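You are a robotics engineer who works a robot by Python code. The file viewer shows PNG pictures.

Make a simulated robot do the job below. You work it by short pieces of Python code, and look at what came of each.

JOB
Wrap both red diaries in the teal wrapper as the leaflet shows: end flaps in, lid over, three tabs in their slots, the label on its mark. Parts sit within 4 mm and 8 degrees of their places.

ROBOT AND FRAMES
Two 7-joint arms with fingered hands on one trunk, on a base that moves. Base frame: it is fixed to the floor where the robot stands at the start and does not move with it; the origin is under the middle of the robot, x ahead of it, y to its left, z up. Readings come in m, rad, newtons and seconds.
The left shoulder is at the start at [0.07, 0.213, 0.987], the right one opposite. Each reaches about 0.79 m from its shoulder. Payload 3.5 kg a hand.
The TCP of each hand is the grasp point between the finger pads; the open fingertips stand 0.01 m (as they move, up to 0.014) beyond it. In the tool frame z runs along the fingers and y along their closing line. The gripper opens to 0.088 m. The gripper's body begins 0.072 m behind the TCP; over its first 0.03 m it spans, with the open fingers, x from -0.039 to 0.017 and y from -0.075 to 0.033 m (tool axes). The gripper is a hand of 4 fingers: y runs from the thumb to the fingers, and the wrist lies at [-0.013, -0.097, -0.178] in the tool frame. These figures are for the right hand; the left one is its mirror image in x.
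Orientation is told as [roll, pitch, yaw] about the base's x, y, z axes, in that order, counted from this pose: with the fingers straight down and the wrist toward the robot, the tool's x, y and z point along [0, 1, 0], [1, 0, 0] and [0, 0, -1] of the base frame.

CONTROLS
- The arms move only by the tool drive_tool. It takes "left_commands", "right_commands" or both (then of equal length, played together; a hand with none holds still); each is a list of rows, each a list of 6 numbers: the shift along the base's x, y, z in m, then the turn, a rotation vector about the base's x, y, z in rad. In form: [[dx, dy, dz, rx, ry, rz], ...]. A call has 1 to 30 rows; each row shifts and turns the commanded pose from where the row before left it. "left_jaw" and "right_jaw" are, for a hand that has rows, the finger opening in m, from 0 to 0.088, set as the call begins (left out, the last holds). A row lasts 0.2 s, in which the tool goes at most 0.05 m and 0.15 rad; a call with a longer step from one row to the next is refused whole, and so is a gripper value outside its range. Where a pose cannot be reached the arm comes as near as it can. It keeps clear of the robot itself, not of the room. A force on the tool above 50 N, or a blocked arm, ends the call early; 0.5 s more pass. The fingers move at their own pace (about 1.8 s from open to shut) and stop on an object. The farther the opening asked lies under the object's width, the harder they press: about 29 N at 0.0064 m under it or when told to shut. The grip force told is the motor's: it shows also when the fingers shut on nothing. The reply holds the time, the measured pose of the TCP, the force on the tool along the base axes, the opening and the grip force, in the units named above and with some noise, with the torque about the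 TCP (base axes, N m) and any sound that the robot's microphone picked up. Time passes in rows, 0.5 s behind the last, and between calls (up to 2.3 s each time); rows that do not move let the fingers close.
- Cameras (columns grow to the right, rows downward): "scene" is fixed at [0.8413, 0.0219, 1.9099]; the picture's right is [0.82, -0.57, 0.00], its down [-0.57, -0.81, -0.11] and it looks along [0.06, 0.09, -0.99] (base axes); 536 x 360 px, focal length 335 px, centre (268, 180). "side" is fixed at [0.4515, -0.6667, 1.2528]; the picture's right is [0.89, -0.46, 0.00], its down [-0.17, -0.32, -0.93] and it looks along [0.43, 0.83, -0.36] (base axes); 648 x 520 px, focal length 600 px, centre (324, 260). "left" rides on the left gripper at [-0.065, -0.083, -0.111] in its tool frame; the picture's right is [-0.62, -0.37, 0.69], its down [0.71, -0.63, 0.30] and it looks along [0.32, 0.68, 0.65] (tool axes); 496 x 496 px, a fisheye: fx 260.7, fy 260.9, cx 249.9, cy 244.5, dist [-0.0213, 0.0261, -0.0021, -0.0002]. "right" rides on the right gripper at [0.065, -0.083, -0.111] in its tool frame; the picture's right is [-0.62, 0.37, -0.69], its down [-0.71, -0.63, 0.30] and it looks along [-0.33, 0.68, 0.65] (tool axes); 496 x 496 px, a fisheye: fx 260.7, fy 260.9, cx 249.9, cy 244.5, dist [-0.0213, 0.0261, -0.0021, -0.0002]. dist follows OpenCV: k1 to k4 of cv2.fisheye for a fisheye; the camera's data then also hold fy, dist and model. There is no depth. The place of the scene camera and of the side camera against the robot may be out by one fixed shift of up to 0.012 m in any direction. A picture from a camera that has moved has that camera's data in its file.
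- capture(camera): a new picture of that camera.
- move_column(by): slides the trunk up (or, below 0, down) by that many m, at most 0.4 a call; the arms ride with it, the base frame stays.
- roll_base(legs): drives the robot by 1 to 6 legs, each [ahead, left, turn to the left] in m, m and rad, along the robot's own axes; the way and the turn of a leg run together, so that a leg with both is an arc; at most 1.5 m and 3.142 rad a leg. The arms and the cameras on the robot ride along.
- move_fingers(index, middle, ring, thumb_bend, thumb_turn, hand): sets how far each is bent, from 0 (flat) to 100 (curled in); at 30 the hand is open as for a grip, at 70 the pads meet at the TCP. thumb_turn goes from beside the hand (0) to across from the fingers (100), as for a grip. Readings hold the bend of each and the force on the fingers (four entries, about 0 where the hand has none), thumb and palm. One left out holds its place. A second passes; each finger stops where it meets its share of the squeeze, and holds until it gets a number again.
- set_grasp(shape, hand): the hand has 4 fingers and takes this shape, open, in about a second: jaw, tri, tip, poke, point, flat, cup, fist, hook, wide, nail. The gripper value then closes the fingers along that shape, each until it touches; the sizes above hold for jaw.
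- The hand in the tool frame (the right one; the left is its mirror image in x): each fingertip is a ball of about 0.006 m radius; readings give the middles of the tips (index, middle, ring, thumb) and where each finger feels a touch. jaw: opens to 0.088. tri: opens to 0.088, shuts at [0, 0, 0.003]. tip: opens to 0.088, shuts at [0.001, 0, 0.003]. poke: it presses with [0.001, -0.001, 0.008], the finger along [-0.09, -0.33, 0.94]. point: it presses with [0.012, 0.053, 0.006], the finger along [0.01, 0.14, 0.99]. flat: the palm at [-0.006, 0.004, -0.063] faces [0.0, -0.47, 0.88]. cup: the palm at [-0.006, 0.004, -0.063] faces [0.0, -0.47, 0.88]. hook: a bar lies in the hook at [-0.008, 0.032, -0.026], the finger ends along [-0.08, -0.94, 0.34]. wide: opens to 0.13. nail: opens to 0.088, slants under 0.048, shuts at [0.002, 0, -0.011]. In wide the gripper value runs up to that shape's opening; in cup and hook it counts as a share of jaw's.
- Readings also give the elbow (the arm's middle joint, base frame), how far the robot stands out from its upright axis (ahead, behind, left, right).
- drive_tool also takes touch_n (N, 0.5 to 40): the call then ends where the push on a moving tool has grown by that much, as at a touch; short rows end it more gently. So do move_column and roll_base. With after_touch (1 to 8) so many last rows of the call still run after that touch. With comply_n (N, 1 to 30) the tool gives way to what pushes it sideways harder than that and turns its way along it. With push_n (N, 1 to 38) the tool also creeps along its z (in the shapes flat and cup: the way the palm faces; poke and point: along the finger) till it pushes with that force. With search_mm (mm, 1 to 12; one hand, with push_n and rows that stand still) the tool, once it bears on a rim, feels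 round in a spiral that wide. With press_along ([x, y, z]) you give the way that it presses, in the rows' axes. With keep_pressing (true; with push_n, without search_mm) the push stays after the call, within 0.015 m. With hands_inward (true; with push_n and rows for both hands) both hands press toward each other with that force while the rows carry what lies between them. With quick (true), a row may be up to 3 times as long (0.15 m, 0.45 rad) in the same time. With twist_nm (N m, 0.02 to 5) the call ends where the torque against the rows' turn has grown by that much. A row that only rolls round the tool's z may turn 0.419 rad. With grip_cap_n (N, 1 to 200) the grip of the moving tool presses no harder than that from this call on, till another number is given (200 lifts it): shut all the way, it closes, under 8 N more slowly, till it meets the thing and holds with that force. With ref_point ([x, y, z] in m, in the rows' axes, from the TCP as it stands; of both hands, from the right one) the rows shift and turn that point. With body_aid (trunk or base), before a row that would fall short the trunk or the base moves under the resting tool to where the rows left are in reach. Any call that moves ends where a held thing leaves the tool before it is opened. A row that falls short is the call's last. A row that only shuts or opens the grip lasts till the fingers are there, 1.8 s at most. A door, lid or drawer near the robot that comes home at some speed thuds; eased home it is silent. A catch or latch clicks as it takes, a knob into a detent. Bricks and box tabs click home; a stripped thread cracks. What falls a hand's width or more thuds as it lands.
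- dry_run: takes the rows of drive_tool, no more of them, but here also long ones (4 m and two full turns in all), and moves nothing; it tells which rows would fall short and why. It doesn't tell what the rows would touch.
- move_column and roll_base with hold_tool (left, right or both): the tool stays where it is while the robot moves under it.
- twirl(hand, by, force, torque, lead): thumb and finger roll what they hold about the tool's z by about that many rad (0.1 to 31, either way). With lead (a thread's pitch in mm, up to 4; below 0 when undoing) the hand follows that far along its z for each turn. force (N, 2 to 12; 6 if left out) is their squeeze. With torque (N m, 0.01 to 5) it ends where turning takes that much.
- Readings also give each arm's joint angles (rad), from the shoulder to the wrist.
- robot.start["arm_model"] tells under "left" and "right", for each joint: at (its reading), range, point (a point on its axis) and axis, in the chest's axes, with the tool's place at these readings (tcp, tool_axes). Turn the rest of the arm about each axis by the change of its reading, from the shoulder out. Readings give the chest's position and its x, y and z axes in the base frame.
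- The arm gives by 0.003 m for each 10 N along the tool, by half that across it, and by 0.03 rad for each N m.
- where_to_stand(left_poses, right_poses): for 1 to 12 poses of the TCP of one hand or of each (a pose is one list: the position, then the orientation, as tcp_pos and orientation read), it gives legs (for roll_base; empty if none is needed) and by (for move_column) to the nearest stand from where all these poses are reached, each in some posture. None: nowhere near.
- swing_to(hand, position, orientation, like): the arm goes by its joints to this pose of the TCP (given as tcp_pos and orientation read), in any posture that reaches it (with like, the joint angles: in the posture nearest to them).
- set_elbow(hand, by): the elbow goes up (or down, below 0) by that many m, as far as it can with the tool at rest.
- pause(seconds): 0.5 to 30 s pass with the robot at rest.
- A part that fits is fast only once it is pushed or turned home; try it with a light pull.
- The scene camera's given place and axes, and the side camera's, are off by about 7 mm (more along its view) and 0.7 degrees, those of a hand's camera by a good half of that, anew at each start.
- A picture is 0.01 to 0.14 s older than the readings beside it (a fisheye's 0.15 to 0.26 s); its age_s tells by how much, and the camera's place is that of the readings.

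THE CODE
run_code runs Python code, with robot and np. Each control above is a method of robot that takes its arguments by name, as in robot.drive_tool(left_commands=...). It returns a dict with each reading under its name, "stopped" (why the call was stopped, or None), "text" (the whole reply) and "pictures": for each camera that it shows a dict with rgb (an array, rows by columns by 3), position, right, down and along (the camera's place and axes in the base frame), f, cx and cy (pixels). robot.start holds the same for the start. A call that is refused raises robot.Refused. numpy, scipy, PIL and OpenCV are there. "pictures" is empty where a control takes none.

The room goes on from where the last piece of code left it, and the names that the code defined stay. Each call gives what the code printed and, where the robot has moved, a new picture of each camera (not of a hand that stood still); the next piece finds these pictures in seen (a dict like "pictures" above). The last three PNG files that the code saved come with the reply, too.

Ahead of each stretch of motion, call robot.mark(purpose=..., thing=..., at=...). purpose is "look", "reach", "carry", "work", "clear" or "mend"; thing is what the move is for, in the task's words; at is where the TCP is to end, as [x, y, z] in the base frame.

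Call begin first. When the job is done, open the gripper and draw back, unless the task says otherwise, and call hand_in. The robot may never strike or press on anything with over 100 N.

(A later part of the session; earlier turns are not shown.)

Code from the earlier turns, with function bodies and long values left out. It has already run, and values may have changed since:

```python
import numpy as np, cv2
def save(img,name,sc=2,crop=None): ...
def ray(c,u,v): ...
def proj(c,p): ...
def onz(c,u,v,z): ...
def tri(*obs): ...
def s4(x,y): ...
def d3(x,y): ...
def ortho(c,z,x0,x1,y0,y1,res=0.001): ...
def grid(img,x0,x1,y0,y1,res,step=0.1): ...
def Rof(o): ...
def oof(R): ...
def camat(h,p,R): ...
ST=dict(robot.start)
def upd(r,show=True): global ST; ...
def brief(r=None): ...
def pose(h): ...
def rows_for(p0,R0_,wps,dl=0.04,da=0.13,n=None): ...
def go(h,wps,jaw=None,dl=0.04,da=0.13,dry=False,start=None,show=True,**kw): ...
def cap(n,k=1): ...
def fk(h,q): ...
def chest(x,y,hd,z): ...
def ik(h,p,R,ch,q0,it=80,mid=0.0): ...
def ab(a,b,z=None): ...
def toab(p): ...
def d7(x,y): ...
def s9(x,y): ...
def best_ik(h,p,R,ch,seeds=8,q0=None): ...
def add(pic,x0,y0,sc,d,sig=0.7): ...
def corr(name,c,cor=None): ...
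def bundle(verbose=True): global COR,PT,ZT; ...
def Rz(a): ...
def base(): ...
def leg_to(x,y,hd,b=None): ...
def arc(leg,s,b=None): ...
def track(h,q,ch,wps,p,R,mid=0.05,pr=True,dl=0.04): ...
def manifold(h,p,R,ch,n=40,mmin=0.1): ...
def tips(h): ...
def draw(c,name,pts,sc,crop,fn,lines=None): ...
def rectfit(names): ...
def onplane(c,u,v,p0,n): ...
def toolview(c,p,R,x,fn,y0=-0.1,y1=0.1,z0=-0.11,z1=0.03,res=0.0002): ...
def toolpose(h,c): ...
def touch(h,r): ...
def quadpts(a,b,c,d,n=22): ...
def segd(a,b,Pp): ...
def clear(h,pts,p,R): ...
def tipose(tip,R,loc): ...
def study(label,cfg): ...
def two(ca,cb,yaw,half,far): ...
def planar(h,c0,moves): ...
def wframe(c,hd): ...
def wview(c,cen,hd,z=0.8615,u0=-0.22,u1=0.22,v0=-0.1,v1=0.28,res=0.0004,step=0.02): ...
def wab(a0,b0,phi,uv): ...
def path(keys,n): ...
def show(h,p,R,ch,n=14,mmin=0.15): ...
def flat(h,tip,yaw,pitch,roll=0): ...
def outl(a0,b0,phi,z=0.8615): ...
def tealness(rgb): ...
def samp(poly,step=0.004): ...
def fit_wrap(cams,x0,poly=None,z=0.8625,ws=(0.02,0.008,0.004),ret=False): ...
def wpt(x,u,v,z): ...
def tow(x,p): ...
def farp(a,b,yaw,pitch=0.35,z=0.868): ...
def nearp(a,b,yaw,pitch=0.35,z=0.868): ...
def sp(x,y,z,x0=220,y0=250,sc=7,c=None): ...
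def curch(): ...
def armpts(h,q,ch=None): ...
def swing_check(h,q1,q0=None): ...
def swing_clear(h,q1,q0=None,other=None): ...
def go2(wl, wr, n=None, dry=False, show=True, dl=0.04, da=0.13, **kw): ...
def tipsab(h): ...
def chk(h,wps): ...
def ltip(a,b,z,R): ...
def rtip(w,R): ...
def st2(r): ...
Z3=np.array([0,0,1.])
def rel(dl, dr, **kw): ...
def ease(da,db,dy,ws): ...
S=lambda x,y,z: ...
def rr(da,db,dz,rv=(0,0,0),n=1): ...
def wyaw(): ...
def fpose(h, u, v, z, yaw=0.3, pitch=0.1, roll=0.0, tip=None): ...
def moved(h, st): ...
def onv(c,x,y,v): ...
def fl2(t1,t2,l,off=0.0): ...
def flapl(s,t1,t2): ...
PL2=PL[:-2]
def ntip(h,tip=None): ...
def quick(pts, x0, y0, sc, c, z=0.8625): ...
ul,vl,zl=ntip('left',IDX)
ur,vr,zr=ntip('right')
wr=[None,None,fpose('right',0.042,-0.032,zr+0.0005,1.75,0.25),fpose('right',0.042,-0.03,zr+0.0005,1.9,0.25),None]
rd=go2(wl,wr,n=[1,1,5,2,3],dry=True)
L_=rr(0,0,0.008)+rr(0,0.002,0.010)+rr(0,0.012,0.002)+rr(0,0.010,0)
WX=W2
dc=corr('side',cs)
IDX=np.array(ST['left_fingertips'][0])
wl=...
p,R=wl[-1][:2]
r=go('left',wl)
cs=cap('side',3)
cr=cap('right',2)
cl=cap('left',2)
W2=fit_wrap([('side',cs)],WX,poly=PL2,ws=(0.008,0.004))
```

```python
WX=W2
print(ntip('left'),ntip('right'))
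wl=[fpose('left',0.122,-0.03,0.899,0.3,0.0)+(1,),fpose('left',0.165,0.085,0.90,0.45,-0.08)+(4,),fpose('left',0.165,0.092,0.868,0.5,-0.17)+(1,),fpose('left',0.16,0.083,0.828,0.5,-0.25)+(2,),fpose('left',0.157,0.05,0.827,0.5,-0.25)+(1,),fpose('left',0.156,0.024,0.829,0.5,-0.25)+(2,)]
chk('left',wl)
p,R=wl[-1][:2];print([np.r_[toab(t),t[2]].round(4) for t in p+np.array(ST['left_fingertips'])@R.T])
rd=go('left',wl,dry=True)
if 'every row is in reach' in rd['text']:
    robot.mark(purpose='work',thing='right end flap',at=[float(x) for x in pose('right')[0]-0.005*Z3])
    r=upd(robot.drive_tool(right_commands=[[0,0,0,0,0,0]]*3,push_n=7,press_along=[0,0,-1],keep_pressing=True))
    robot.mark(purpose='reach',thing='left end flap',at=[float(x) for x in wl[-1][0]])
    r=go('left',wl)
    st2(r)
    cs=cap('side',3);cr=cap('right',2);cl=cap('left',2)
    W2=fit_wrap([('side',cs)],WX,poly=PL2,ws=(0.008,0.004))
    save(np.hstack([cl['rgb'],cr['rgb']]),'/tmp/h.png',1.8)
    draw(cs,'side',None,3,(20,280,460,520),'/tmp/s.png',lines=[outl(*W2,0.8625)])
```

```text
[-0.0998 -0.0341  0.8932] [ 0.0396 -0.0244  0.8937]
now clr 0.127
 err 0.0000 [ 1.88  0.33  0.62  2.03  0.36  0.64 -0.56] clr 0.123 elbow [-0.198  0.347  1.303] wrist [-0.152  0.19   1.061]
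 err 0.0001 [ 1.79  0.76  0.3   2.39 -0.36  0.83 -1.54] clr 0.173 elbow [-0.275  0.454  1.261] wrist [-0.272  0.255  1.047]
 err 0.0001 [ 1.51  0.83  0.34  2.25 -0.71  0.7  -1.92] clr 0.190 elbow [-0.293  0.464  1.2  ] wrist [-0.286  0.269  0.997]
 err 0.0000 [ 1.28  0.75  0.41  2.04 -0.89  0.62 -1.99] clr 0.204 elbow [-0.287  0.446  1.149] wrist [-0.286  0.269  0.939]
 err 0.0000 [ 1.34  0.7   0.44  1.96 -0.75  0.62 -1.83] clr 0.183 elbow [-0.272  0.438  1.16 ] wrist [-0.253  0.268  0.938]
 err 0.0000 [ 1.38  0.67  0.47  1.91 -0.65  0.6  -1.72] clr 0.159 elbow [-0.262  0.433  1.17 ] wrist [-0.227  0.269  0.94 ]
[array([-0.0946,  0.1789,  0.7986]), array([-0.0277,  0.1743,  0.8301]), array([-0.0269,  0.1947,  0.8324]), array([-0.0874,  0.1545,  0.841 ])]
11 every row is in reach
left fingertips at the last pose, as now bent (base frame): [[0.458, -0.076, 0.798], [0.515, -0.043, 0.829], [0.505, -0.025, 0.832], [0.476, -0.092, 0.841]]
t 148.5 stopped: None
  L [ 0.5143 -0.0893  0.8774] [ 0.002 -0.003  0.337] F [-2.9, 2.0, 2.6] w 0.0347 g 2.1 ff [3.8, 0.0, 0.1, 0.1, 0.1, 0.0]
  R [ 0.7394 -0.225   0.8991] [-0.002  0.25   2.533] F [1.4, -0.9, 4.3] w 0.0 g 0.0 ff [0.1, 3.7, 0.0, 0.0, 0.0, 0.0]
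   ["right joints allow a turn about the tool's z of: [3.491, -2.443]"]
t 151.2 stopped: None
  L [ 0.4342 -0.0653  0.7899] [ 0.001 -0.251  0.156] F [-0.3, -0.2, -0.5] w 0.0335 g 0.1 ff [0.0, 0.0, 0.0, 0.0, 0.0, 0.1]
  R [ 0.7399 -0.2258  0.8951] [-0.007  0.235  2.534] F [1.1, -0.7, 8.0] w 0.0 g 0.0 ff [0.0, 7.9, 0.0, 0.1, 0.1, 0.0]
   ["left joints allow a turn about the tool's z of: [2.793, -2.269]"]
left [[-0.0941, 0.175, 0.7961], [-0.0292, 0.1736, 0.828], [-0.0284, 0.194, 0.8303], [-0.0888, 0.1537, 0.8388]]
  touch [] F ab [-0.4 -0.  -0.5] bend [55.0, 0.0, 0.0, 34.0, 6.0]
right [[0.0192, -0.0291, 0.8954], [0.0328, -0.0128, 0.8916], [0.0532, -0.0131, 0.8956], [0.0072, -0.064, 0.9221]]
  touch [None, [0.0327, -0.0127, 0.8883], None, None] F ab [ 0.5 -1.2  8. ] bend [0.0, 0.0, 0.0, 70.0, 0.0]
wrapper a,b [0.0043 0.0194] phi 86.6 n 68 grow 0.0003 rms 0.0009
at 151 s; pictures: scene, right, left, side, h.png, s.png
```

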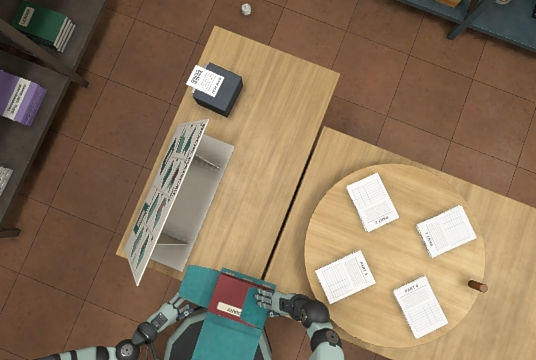

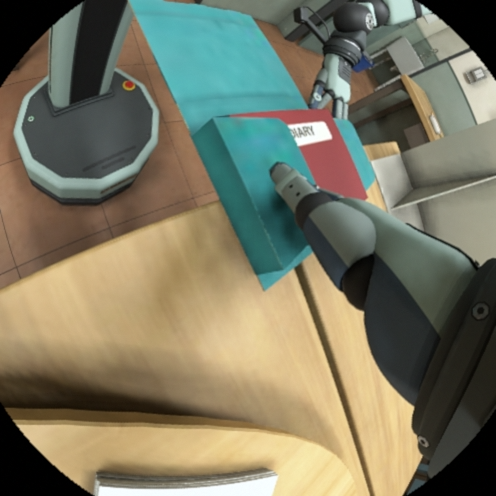

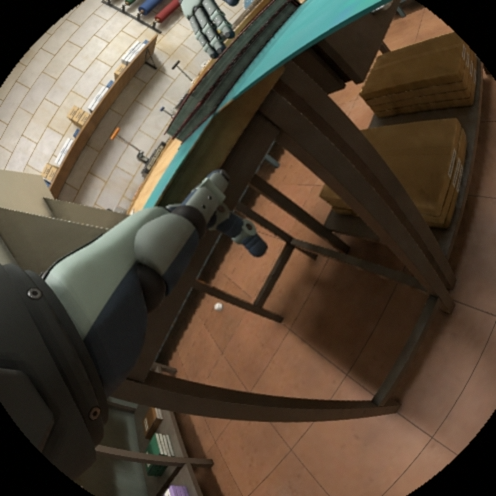

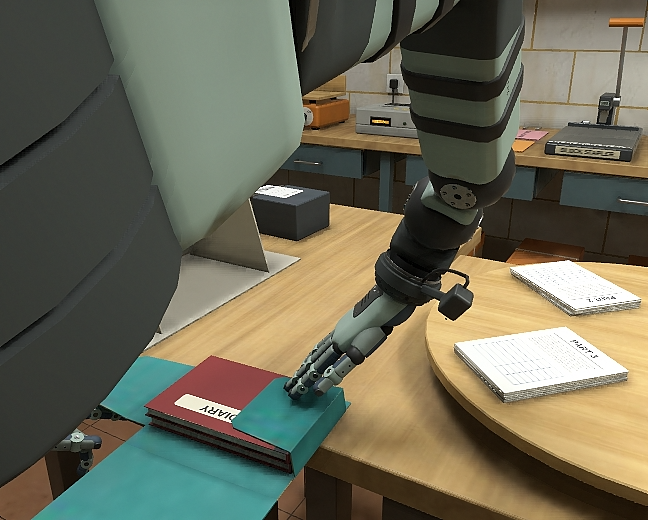

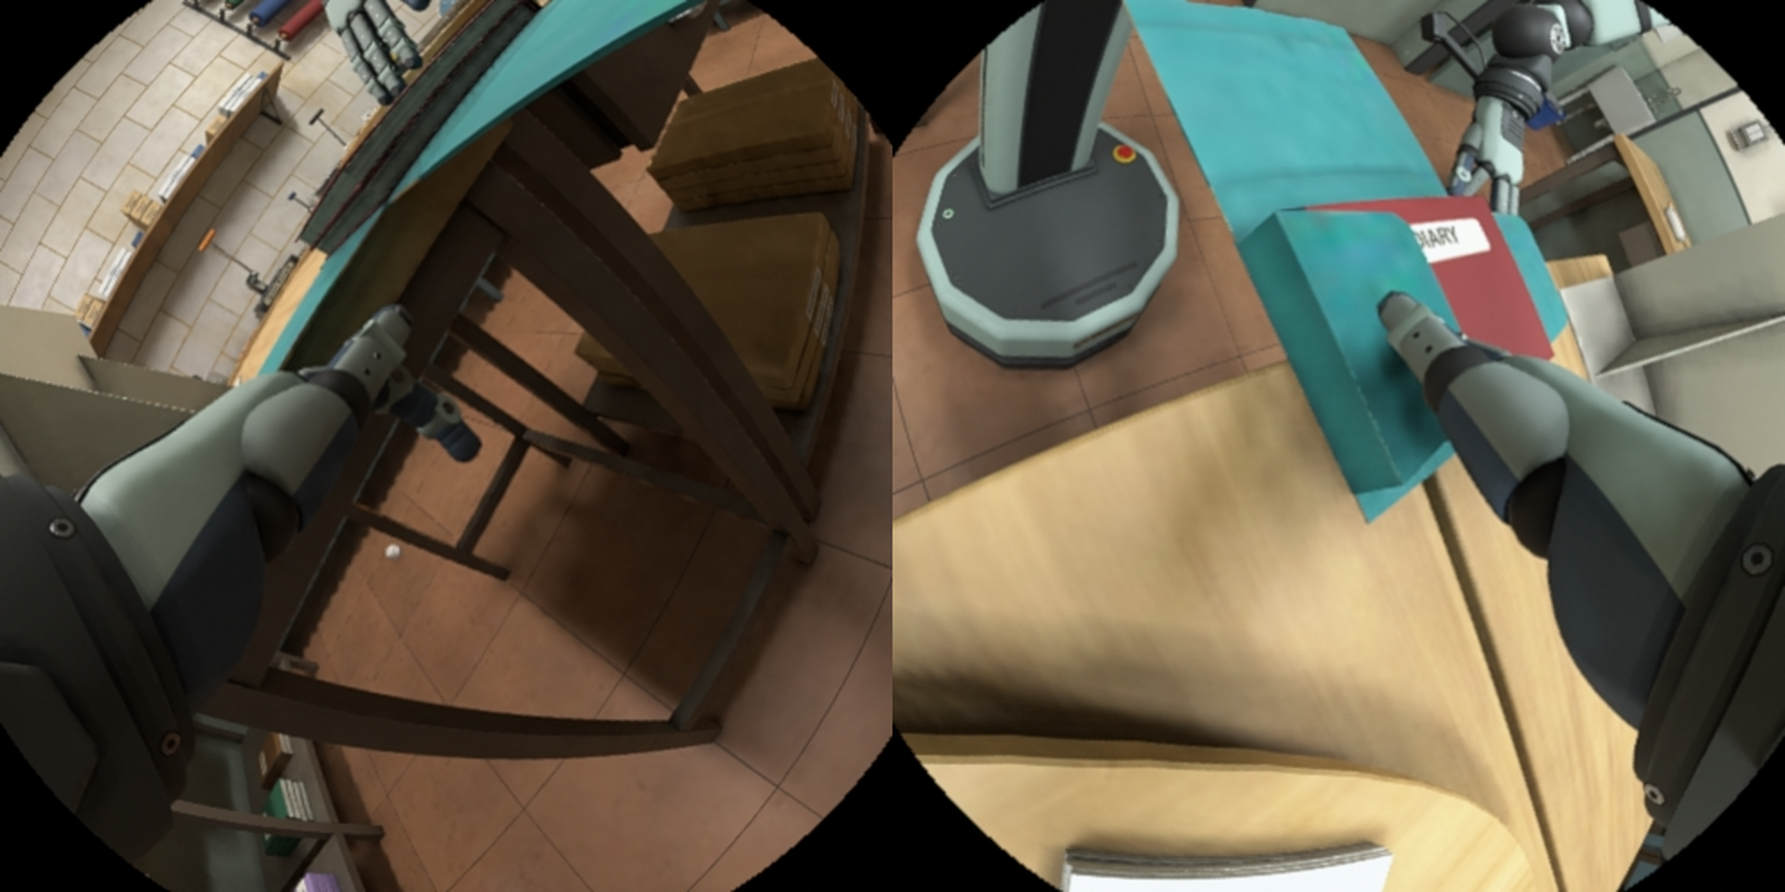

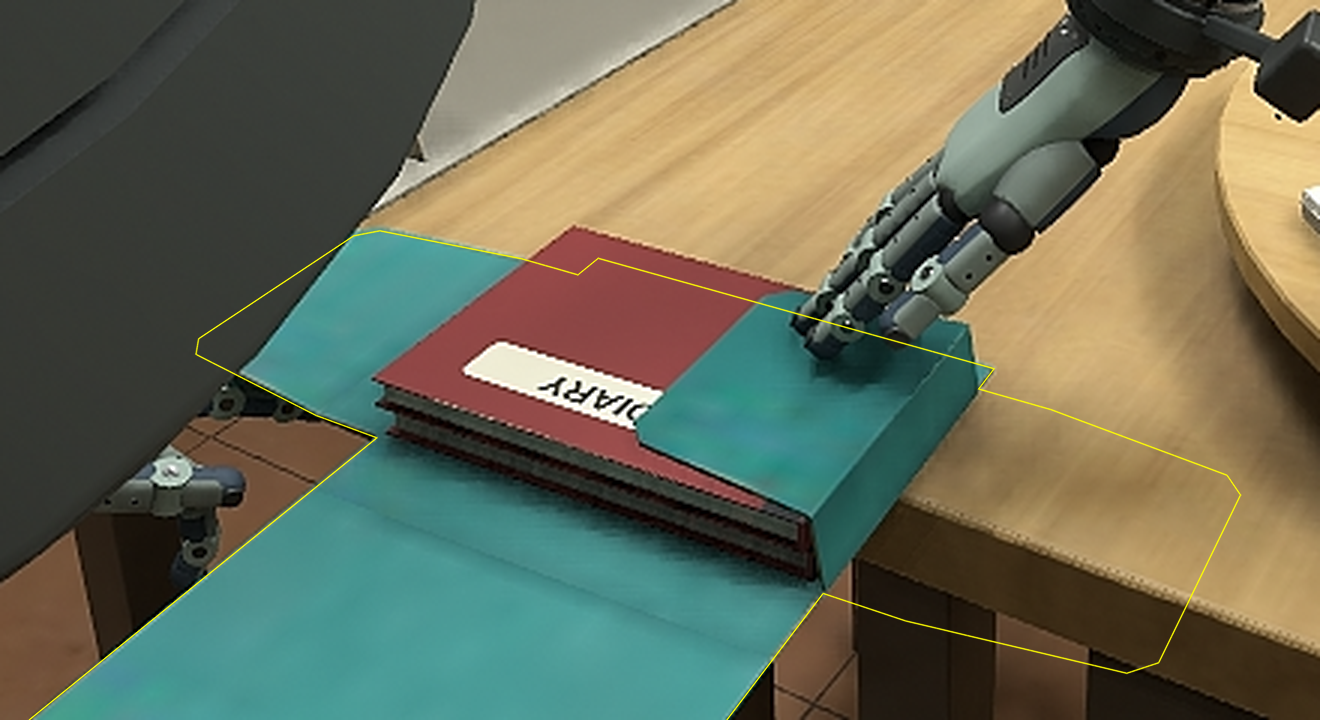

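```python
WX=np.array([0.005,0.0197,np.radians(86.4)])
sched=[(2,1,0.021,-0.25,0.5,0.023,1),(16,6,0.016,-0.25,0.5,0.023,2),(33,12,0.010,-0.2,0.55,0.022,2),(50,17,0.009,-0.12,0.65,0.02,2),(66,22,0.009,-0.03,0.72,0.016,2),(79,30,0.009,0.03,0.8,0.012,1),(87,44,0.008,0.1,0.8,0.01,2),(90,62,0.008,0.17,0.8,0.008,2),(90,78,0.008,0.22,0.8,0.006,1),(90,88,0.007,0.25,0.8,0.005,1)]
wl=[]
for t1,t2,off,pt,yw,v,n in sched:
    u,z=fl2(t1,t2,0.04,off);print(u.round(4),z.round(4));wl.append(fpose('left',u,v,z,yw,pt)+(n,))
chk('left',wl)
rd=go('left',wl,dry=True)
```

```text
0.1575 0.8441
0.1585 0.8699
0.1473 0.8985
0.1304 0.9168
0.1103 0.9272
0.0893 0.9302
0.0698 0.9254
0.0569 0.9158
0.051 0.9061
0.0488 0.8984
now clr 0.161
 err 0.0000 [ 1.46  0.7   0.45  1.98 -0.62  0.6  -1.71] clr 0.159 elbow [-0.265  0.44   1.183] wrist [-0.225  0.272  0.956]
 err 0.0000 [ 1.55  0.74  0.43  2.06 -0.57  0.61 -1.7 ] clr 0.148 elbow [-0.27   0.448  1.204] wrist [-0.226  0.273  0.981]
 err 0.0001 [ 1.73  0.74  0.43  2.15 -0.36  0.6  -1.57] clr 0.137 elbow [-0.269  0.449  1.244] wrist [-0.214  0.269  1.021]
 err 0.0000 [ 1.9   0.68  0.44  2.17 -0.13  0.49 -1.39] clr 0.126 elbow [-0.261  0.436  1.285] wrist [-0.191  0.264  1.056]
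 err 0.0000 [ 2.    0.58  0.49  2.15  0.05  0.38 -1.22] clr 0.117 elbow [-0.247  0.411  1.317] wrist [-0.166  0.248  1.084]
 err 0.0000 [ 2.04  0.49  0.53  2.09  0.12  0.26 -1.16] clr 0.109 elbow [-0.235  0.388  1.331] wrist [-0.144  0.232  1.098]
 err 0.0000 [ 2.05  0.37  0.58  2.05  0.22  0.22 -1.03] clr 0.105 elbow [-0.219  0.358  1.34 ] wrist [-0.132  0.204  1.105]
 err 0.0000 [ 2.04  0.28  0.61  2.    0.29  0.16 -0.94] clr 0.102 elbow [-0.208  0.333  1.343] wrist [-0.119  0.183  1.107]
 err 0.0000 [ 2.03  0.23  0.63  1.95  0.33  0.11 -0.9 ] clr 0.099 elbow [-0.201  0.317  1.341] wrist [-0.11   0.171  1.105]
 err 0.0000 [ 2.01  0.2   0.63  1.91  0.35  0.08 -0.88] clr 0.098 elbow [-0.197  0.309  1.338] wrist [-0.104  0.164  1.102]
16 every row is in reach
left fingertips at the last pose, as now bent (base frame): [[0.525, -0.132, 0.903], [0.596, -0.117, 0.901], [0.593, -0.097, 0.906], [0.555, -0.154, 0.933]]
at 151 s; pictures: scene, side
```

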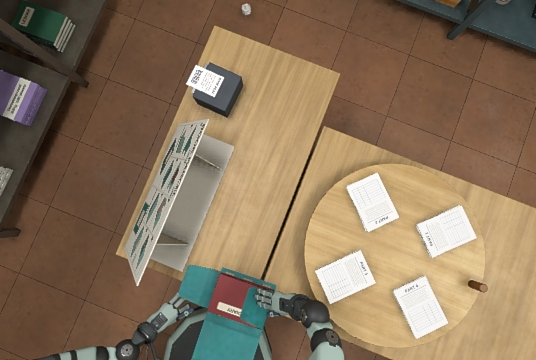

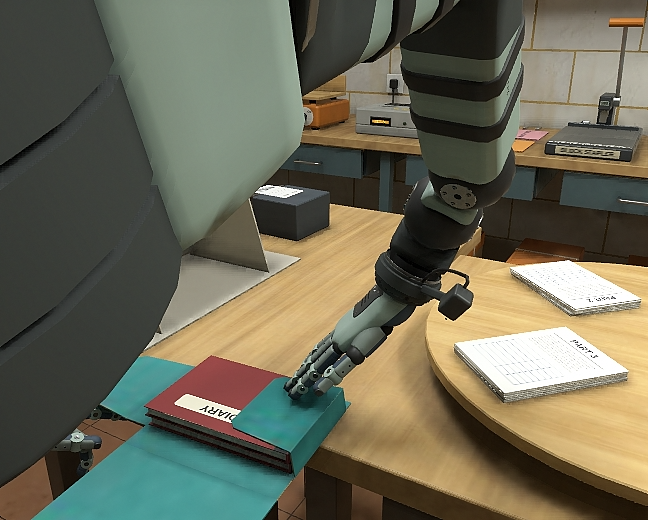

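```python
wl[-1]=fpose('left',0.0488,0.005,0.896,0.8,0.25)+(1,)
robot.mark(purpose='work',thing='left end wall and flap',at=[float(x) for x in wl[-1][0]])
r=go('left',wl)
st2(r)
cs=cap('side',3);cr=cap('right',2);cl=cap('left',2)
PL3=np.array([(0.088,0.0595),(0.088,0.24),(-0.088,0.24),(-0.088,0.0595)])
save(np.hstack([cl['rgb'],cr['rgb']]),'/tmp/h.png',1.8)
draw(cs,'side',None,3,(20,280,460,520),'/tmp/s.png',lines=[outl(*WX,0.8625)])
```

```text
t 154.9 stopped: None
  L [ 0.505  -0.1111  0.9058] [-0.001  0.246 -0.152] F [0.3, 1.0, 0.8] w 0.0335 g 1.0 ff [0.1, 1.4, 0.1, 0.0, 0.1, 0.0]
  R [ 0.7397 -0.2235  0.896 ] [-0.006  0.233  2.536] F [-0.4, 0.1, 7.8] w 0.0806 g 0.0 ff [0.0, 7.3, 0.1, 0.1, 0.0, 0.1]
   ["left joints allow a turn about the tool's z of: [2.967, -1.571]"]
left [[-0.068, 0.0947, 0.9005], [-0.0006, 0.0682, 0.9009], [0.0078, 0.0862, 0.9057], [-0.0555, 0.0604, 0.9316]]
  touch [None, [0.0004, 0.0684, 0.8961], None, None] F ab [0.8 0.7 0.8] bend [55.0, 0.0, 0.0, 34.0, 6.0]
right [[0.0199, -0.0271, 0.8983], [0.0346, -0.0122, 0.8913], [0.0541, -0.011, 0.8966], [0.0083, -0.0621, 0.9231]]
  touch [None, [0.0345, -0.0132, 0.8888], None, None] F ab [-0.3  0.3  7.8] bend [1.0, 0.0, 0.0, 70.0, 0.0]
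at 155 s; pictures: scene, right, left, side, h.png, s.png
```

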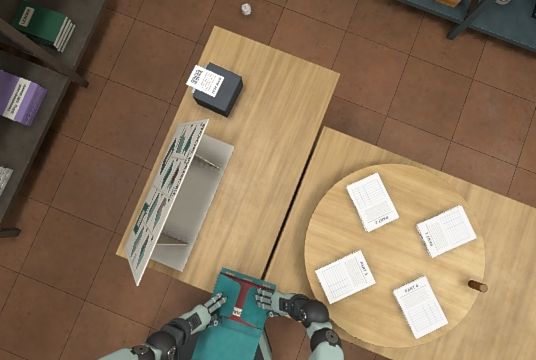

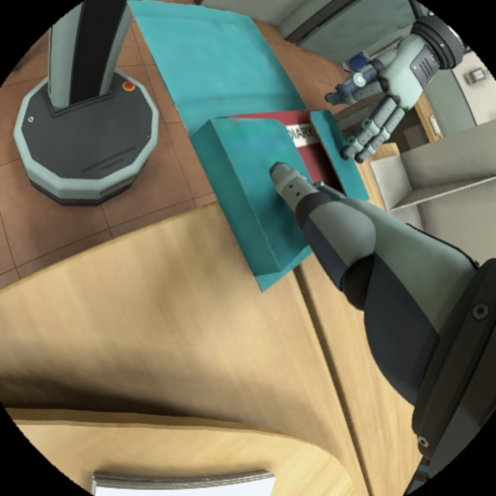

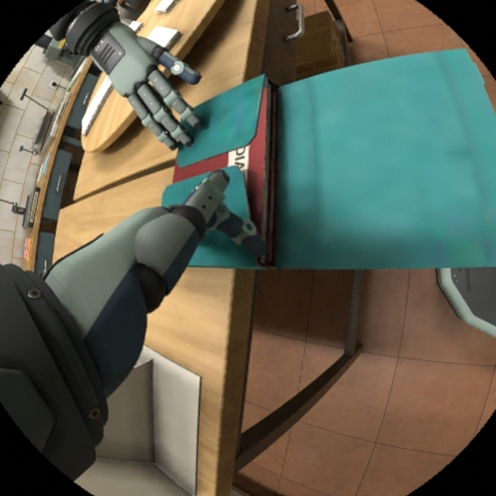

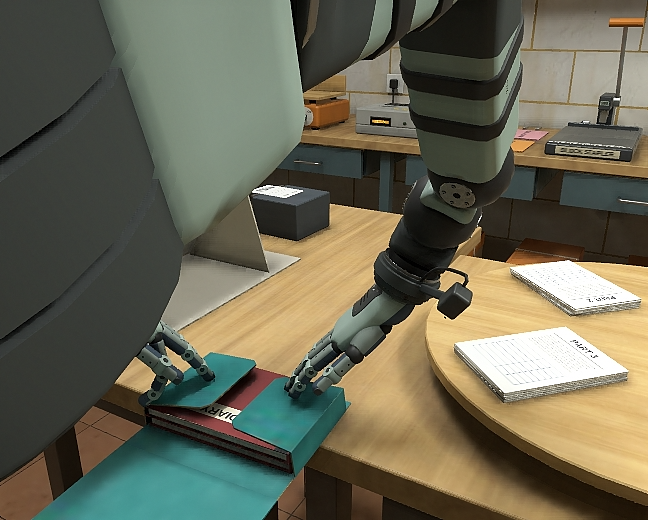

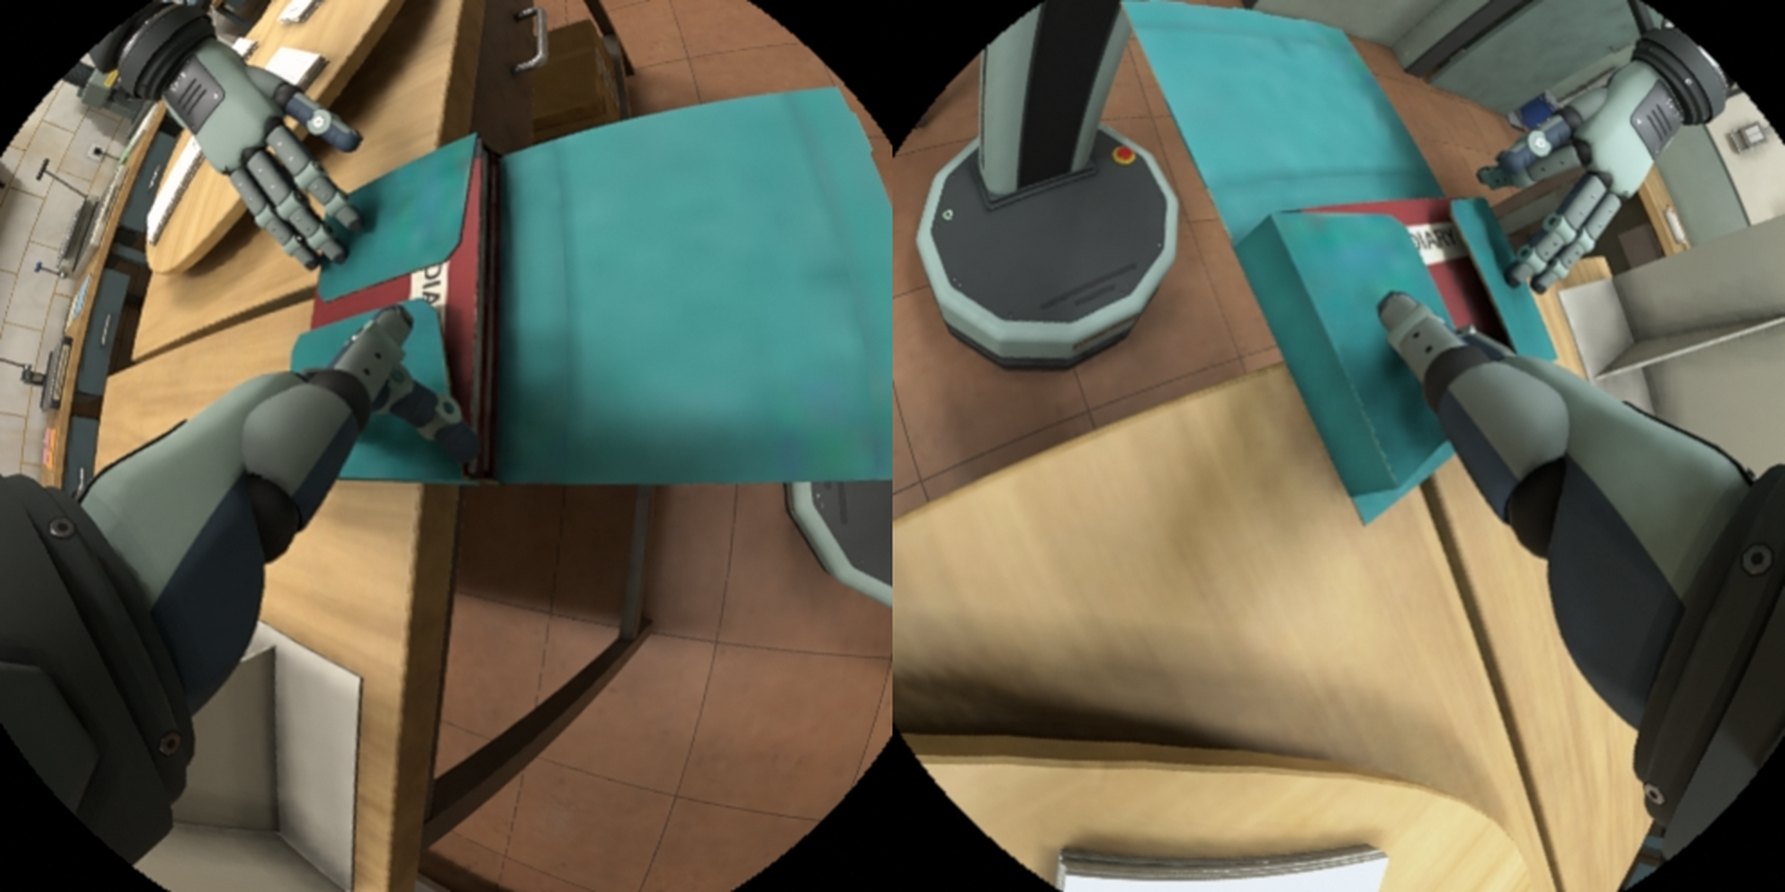

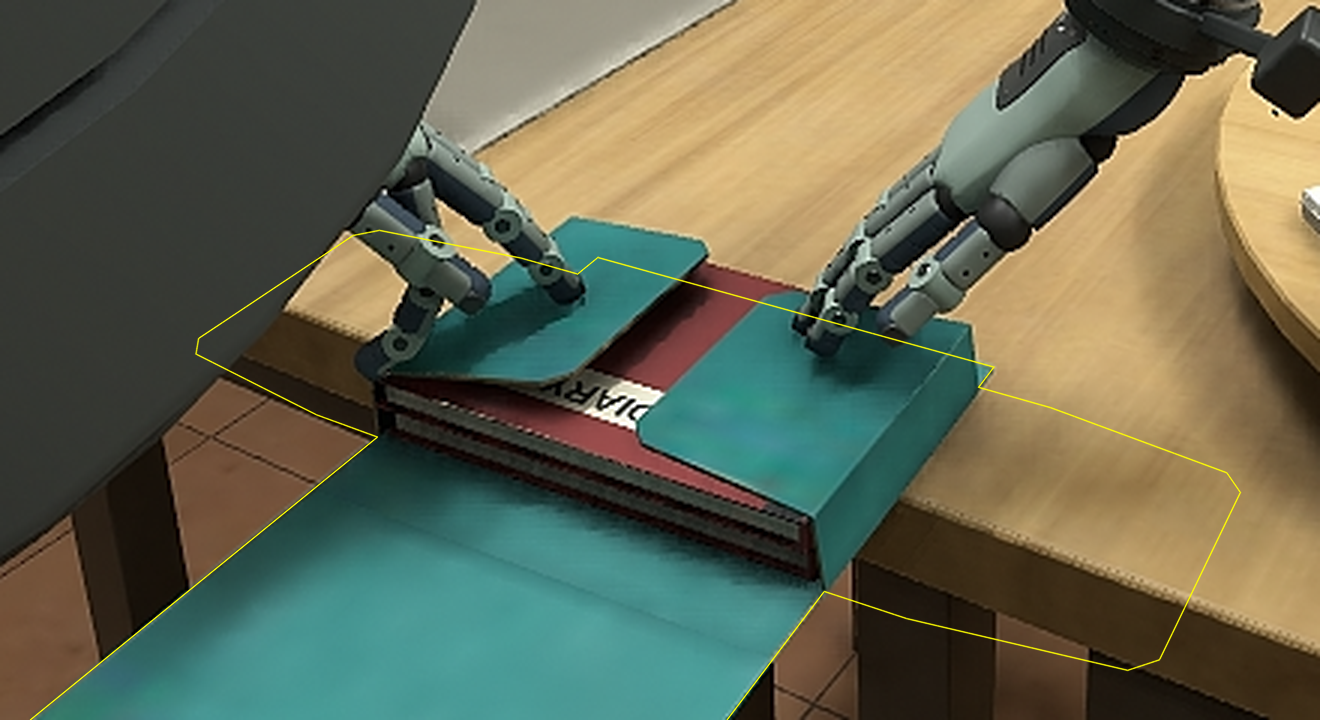

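```python
print(ntip('left'),ntip('right'))
ul,vl,zl=ntip('left');ur,vr,zr=ntip('right')
wl=[fpose('left',-ul,vl,zl-0.009,0.8,0.25),None]
wr=[None,fpose('right',ur,vr,0.9045,1.9,0.33)]
robot.mark(purpose='work',thing='both end flaps',at=[float(x) for x in wr[-1][0]])
r=go2(wl,wr,n=[2,2])
print(ntip('left'),ntip('right'))
r=upd(robot.move_fingers(hand='right',index=52))
st2(r);print(ST['right_fingertips'])
for h in('left','right'): print([np.r_[tow(WX,t),t[2]].round(4) for t in tips(h)])
cs=cap('side',3);cl=cap('left',2)
save(cl['rgb'],'/tmp/h.png',3,(40,0,400,300))
save(cs['rgb'],'/tmp/s.png',4,(100,280,420,500))
```

```text
[-0.0498  0.0032  0.8993] [ 0.0353 -0.028   0.8907]
t 156.3 stopped: None
  L [ 0.5055 -0.1119  0.8977] [ 0.004  0.247 -0.162] F [-2.2, -0.3, 4.1] w 0.0335 g 1.9 ff [0.1, 3.5, 0.0, 0.0, 0.0, 0.1]
  R [ 0.7404 -0.2257  0.9155] [0.001 0.353 2.538] F [1.0, 0.7, 0.4] w 0.0806 g 0.0 ff [0.0, 0.9, 0.1, 0.0, 0.0, 0.0]
   ["left joints allow a turn about the tool's z of: [2.967, -1.571]", "right joints allow a turn about the tool's z of: [3.142, -2.443]"]
[-0.0481  0.0039  0.8911] [ 0.0387 -0.0276  0.8994]
t 157.7 stopped: None
  L [ 0.5054 -0.1119  0.8978] [ 0.004  0.245 -0.162] F [-0.5, 0.3, 2.5] w 0.0335 g 1.7 ff [0.0, 3.2, 0.0, 0.2, 0.0, 0.0]
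  R [ 0.7405 -0.2258  0.9152] [0.001 0.353 2.54 ] F [-0.9, -0.7, 0.6] w 0.0385 g 0.6 ff [0.1, 0.8, 0.0, 0.0, 0.0, 0.0]
left [[-0.0684, 0.0938, 0.8924], [-0.0008, 0.0666, 0.8921], [0.0072, 0.0844, 0.8979], [-0.0564, 0.0592, 0.9234]]
  touch [None, [-0.001, 0.0661, 0.8888], None, None] F ab [-0.3  0.5  2.5] bend [55.0, 0.0, 0.0, 34.0, 6.0]
right [[0.0436, -0.0754, 0.8991], [0.0359, -0.0205, 0.8975], [0.0535, -0.0139, 0.9054], [0.0067, -0.0619, 0.9358]]
  touch [None, [0.0358, -0.0198, 0.8937], None, None] F ab [-1.1 -0.1  0.6] bend [43.0, 3.0, 0.0, 71.0, 6.0]
[[0.0049, 0.035, 0.0043], [-0.0087, 0.086, -0.0128], [-0.0275, 0.0827, -0.0201], [0.034, 0.0472, -0.0393]]
[array([-0.0785,  0.0686,  0.8924]), array([-0.0472,  0.0028,  0.8921]), array([-0.0645, -0.0063,  0.8979]), array([-0.0433,  0.0588,  0.9234])]
[array([ 0.0974, -0.0326,  0.8991]), array([ 0.0421, -0.0283,  0.8975]), array([ 0.0366, -0.0463,  0.9054]), array([0.0815, 0.0034, 0.9358])]
at 158 s; pictures: scene, right, left, side, h.png, s.png
```

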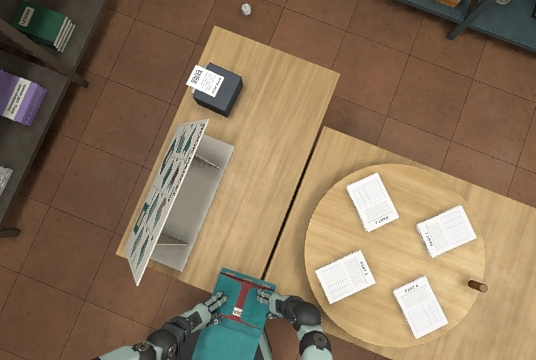

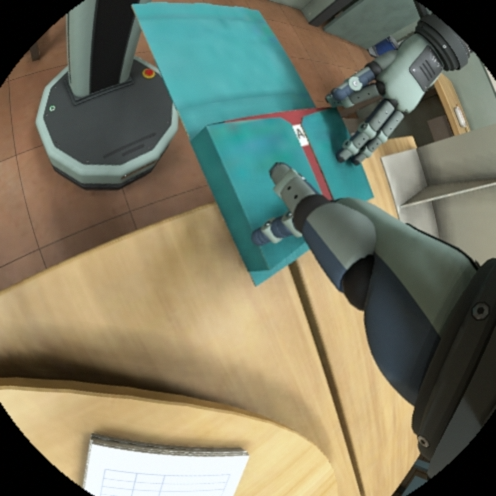

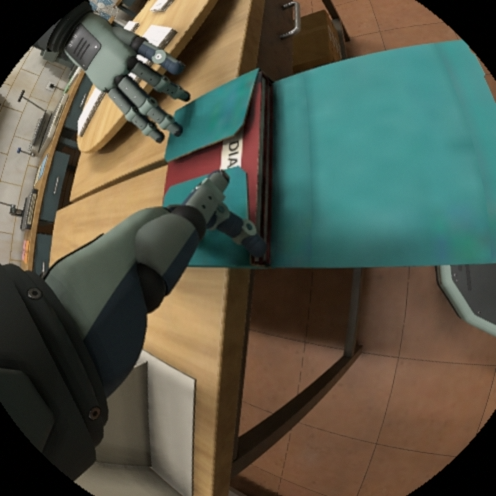

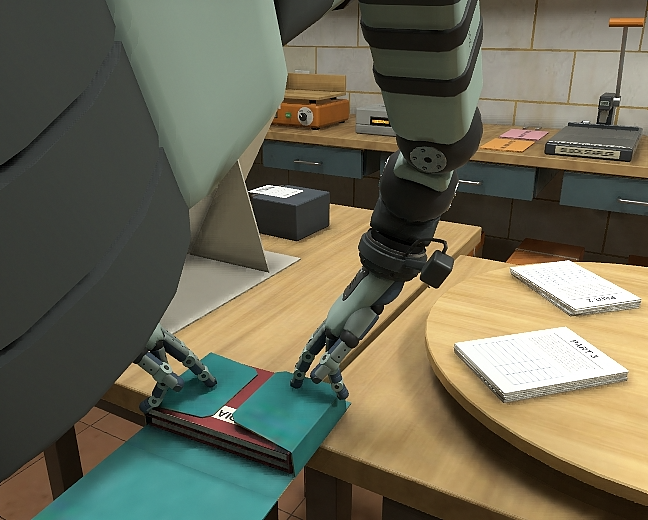

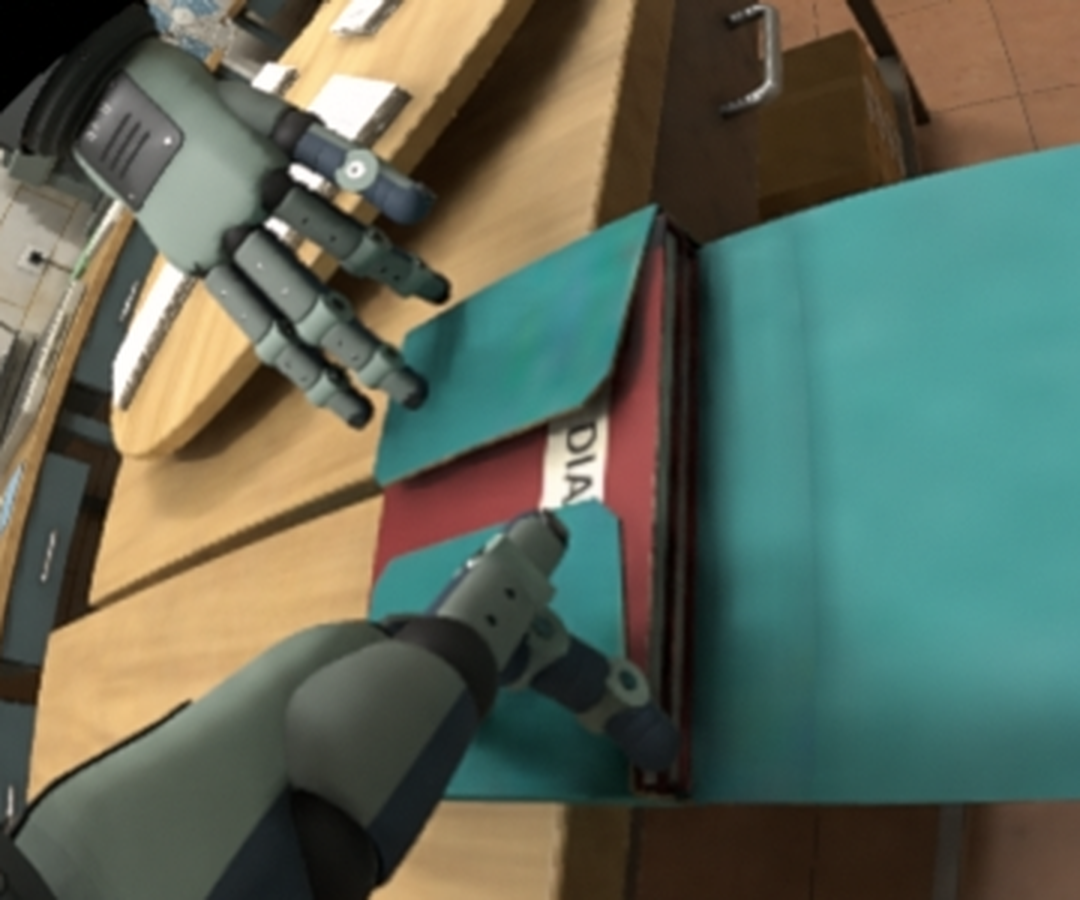

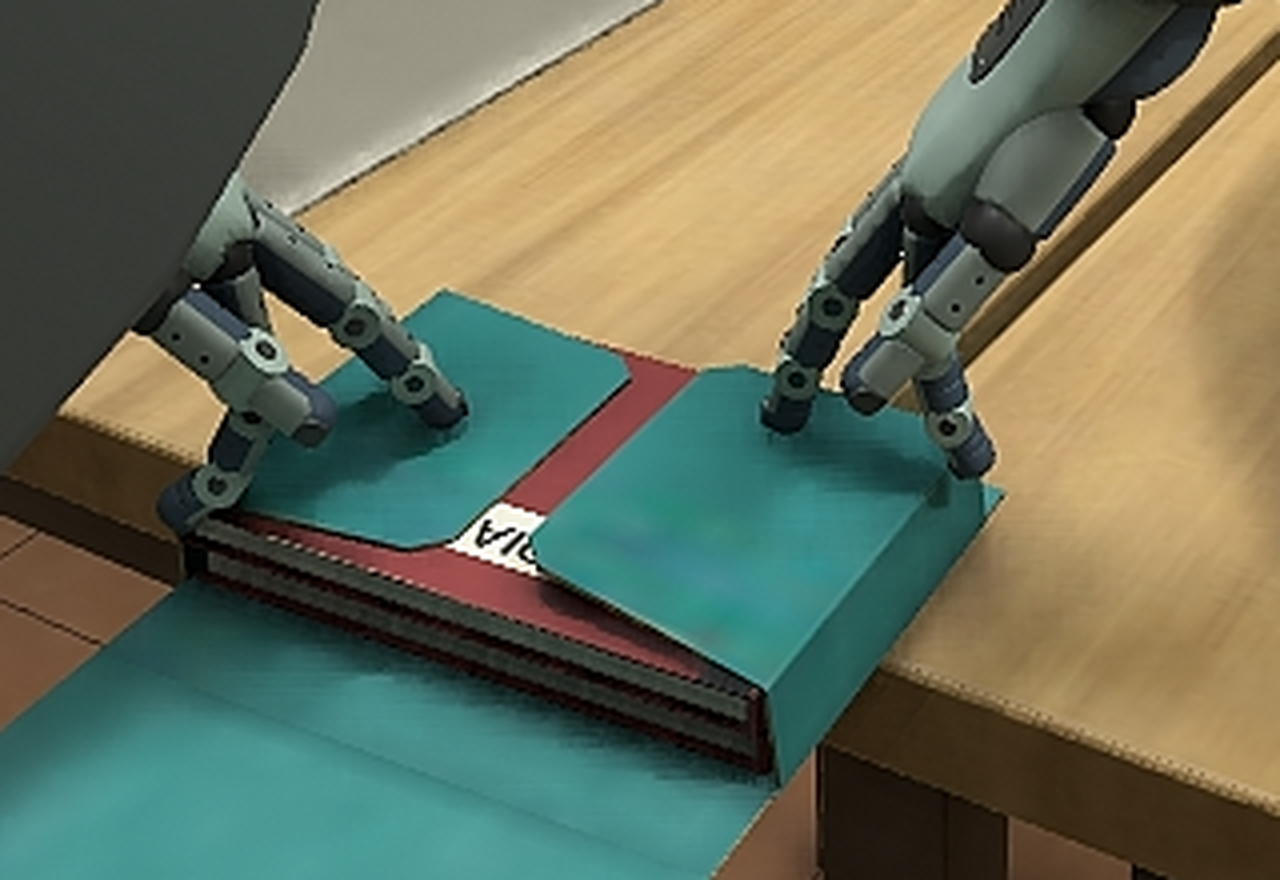

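```python
wr=[fpose('right',0.02,-0.028,0.8995,1.9,0.31)+(2,),fpose('right',-0.028,-0.028,0.8995,1.9,0.30)+(4,),fpose('right',-0.029,-0.028,0.8905,1.9,0.30)+(2,)]
rd=go('right',wr,dry=True)
if 'every row is in reach' in rd['text']:
    robot.mark(purpose='work',thing='both end flaps',at=[float(x) for x in wr[-1][0]])
    r=go('right',wr)
    st2(r);print(ST['right_fingertips'])
    for h in('left','right'): print([np.r_[tow(WX,t),t[2]].round(4) for t in tips(h)])
    cs=cap('side',3);cl=cap('left',2)
    save(cl['rgb'],'/tmp/h.png',3,(40,0,400,300))
    draw(cs,'side',None,4,(100,280,420,500),'/tmp/s.png',lines=[outl(*WX,0.8625)])
```

```text
8 every row is in reach
right fingertips at the last pose, as now bent (base frame): [[0.671, -0.156, 0.888], [0.635, -0.115, 0.889], [0.647, -0.1, 0.897], [0.635, -0.167, 0.926]]
t 159.8 stopped: None
  L [ 0.505  -0.1117  0.8975] [ 0.004  0.247 -0.162] F [-1.7, -1.3, 4.0] w 0.0335 g 1.8 ff [0.1, 3.6, 0.0, 0.0, 0.0, 0.0]
  R [ 0.6989 -0.1685  0.9041] [0.003 0.293 2.547] F [-0.7, -0.7, 3.4] w 0.0402 g 1.2 ff [0.7, 2.3, 0.1, 0.0, 0.0, 0.0]
   ["right joints allow a turn about the tool's z of: [2.443, -1.047]"]
left [[-0.0686, 0.0941, 0.8921], [-0.0004, 0.0671, 0.8931], [0.007, 0.0848, 0.8974], [-0.0566, 0.0595, 0.923]]
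  touch [None, [-0.0006, 0.0661, 0.8883], None, None] F ab [-2.1 -0.2  4. ] bend [55.0, 0.0, 0.0, 34.0, 6.0]
right [[0.0441, -0.0121, 0.8945], [0.0305, 0.0517, 0.8926], [0.0495, 0.0571, 0.8994], [0.0037, 0.0073, 0.9282]]
  touch [[0.0412, -0.0142, 0.8884], [0.0301, 0.0516, 0.8877], None, None] F ab [-1.  -0.2  3.4] bend [54.0, 2.0, 0.0, 71.0, 6.0]
[[0.004, 0.0249, 0.0025], [-0.0079, 0.0868, -0.0142], [-0.0275, 0.0827, -0.0201], [0.034, 0.0472, -0.0393]]
[array([-0.0789,  0.0688,  0.8921]), array([-0.0476,  0.0024,  0.8931]), array([-0.0649, -0.0061,  0.8974]), array([-0.0436,  0.059 ,  0.923 ])]
[array([ 0.0342, -0.037 ,  0.8945]), array([-0.0303, -0.0274,  0.8926]), array([-0.0346, -0.0467,  0.8994]), array([0.0123, 0.0021, 0.9282])]
at 160 s; pictures: scene, right, side, h.png, s.png
```

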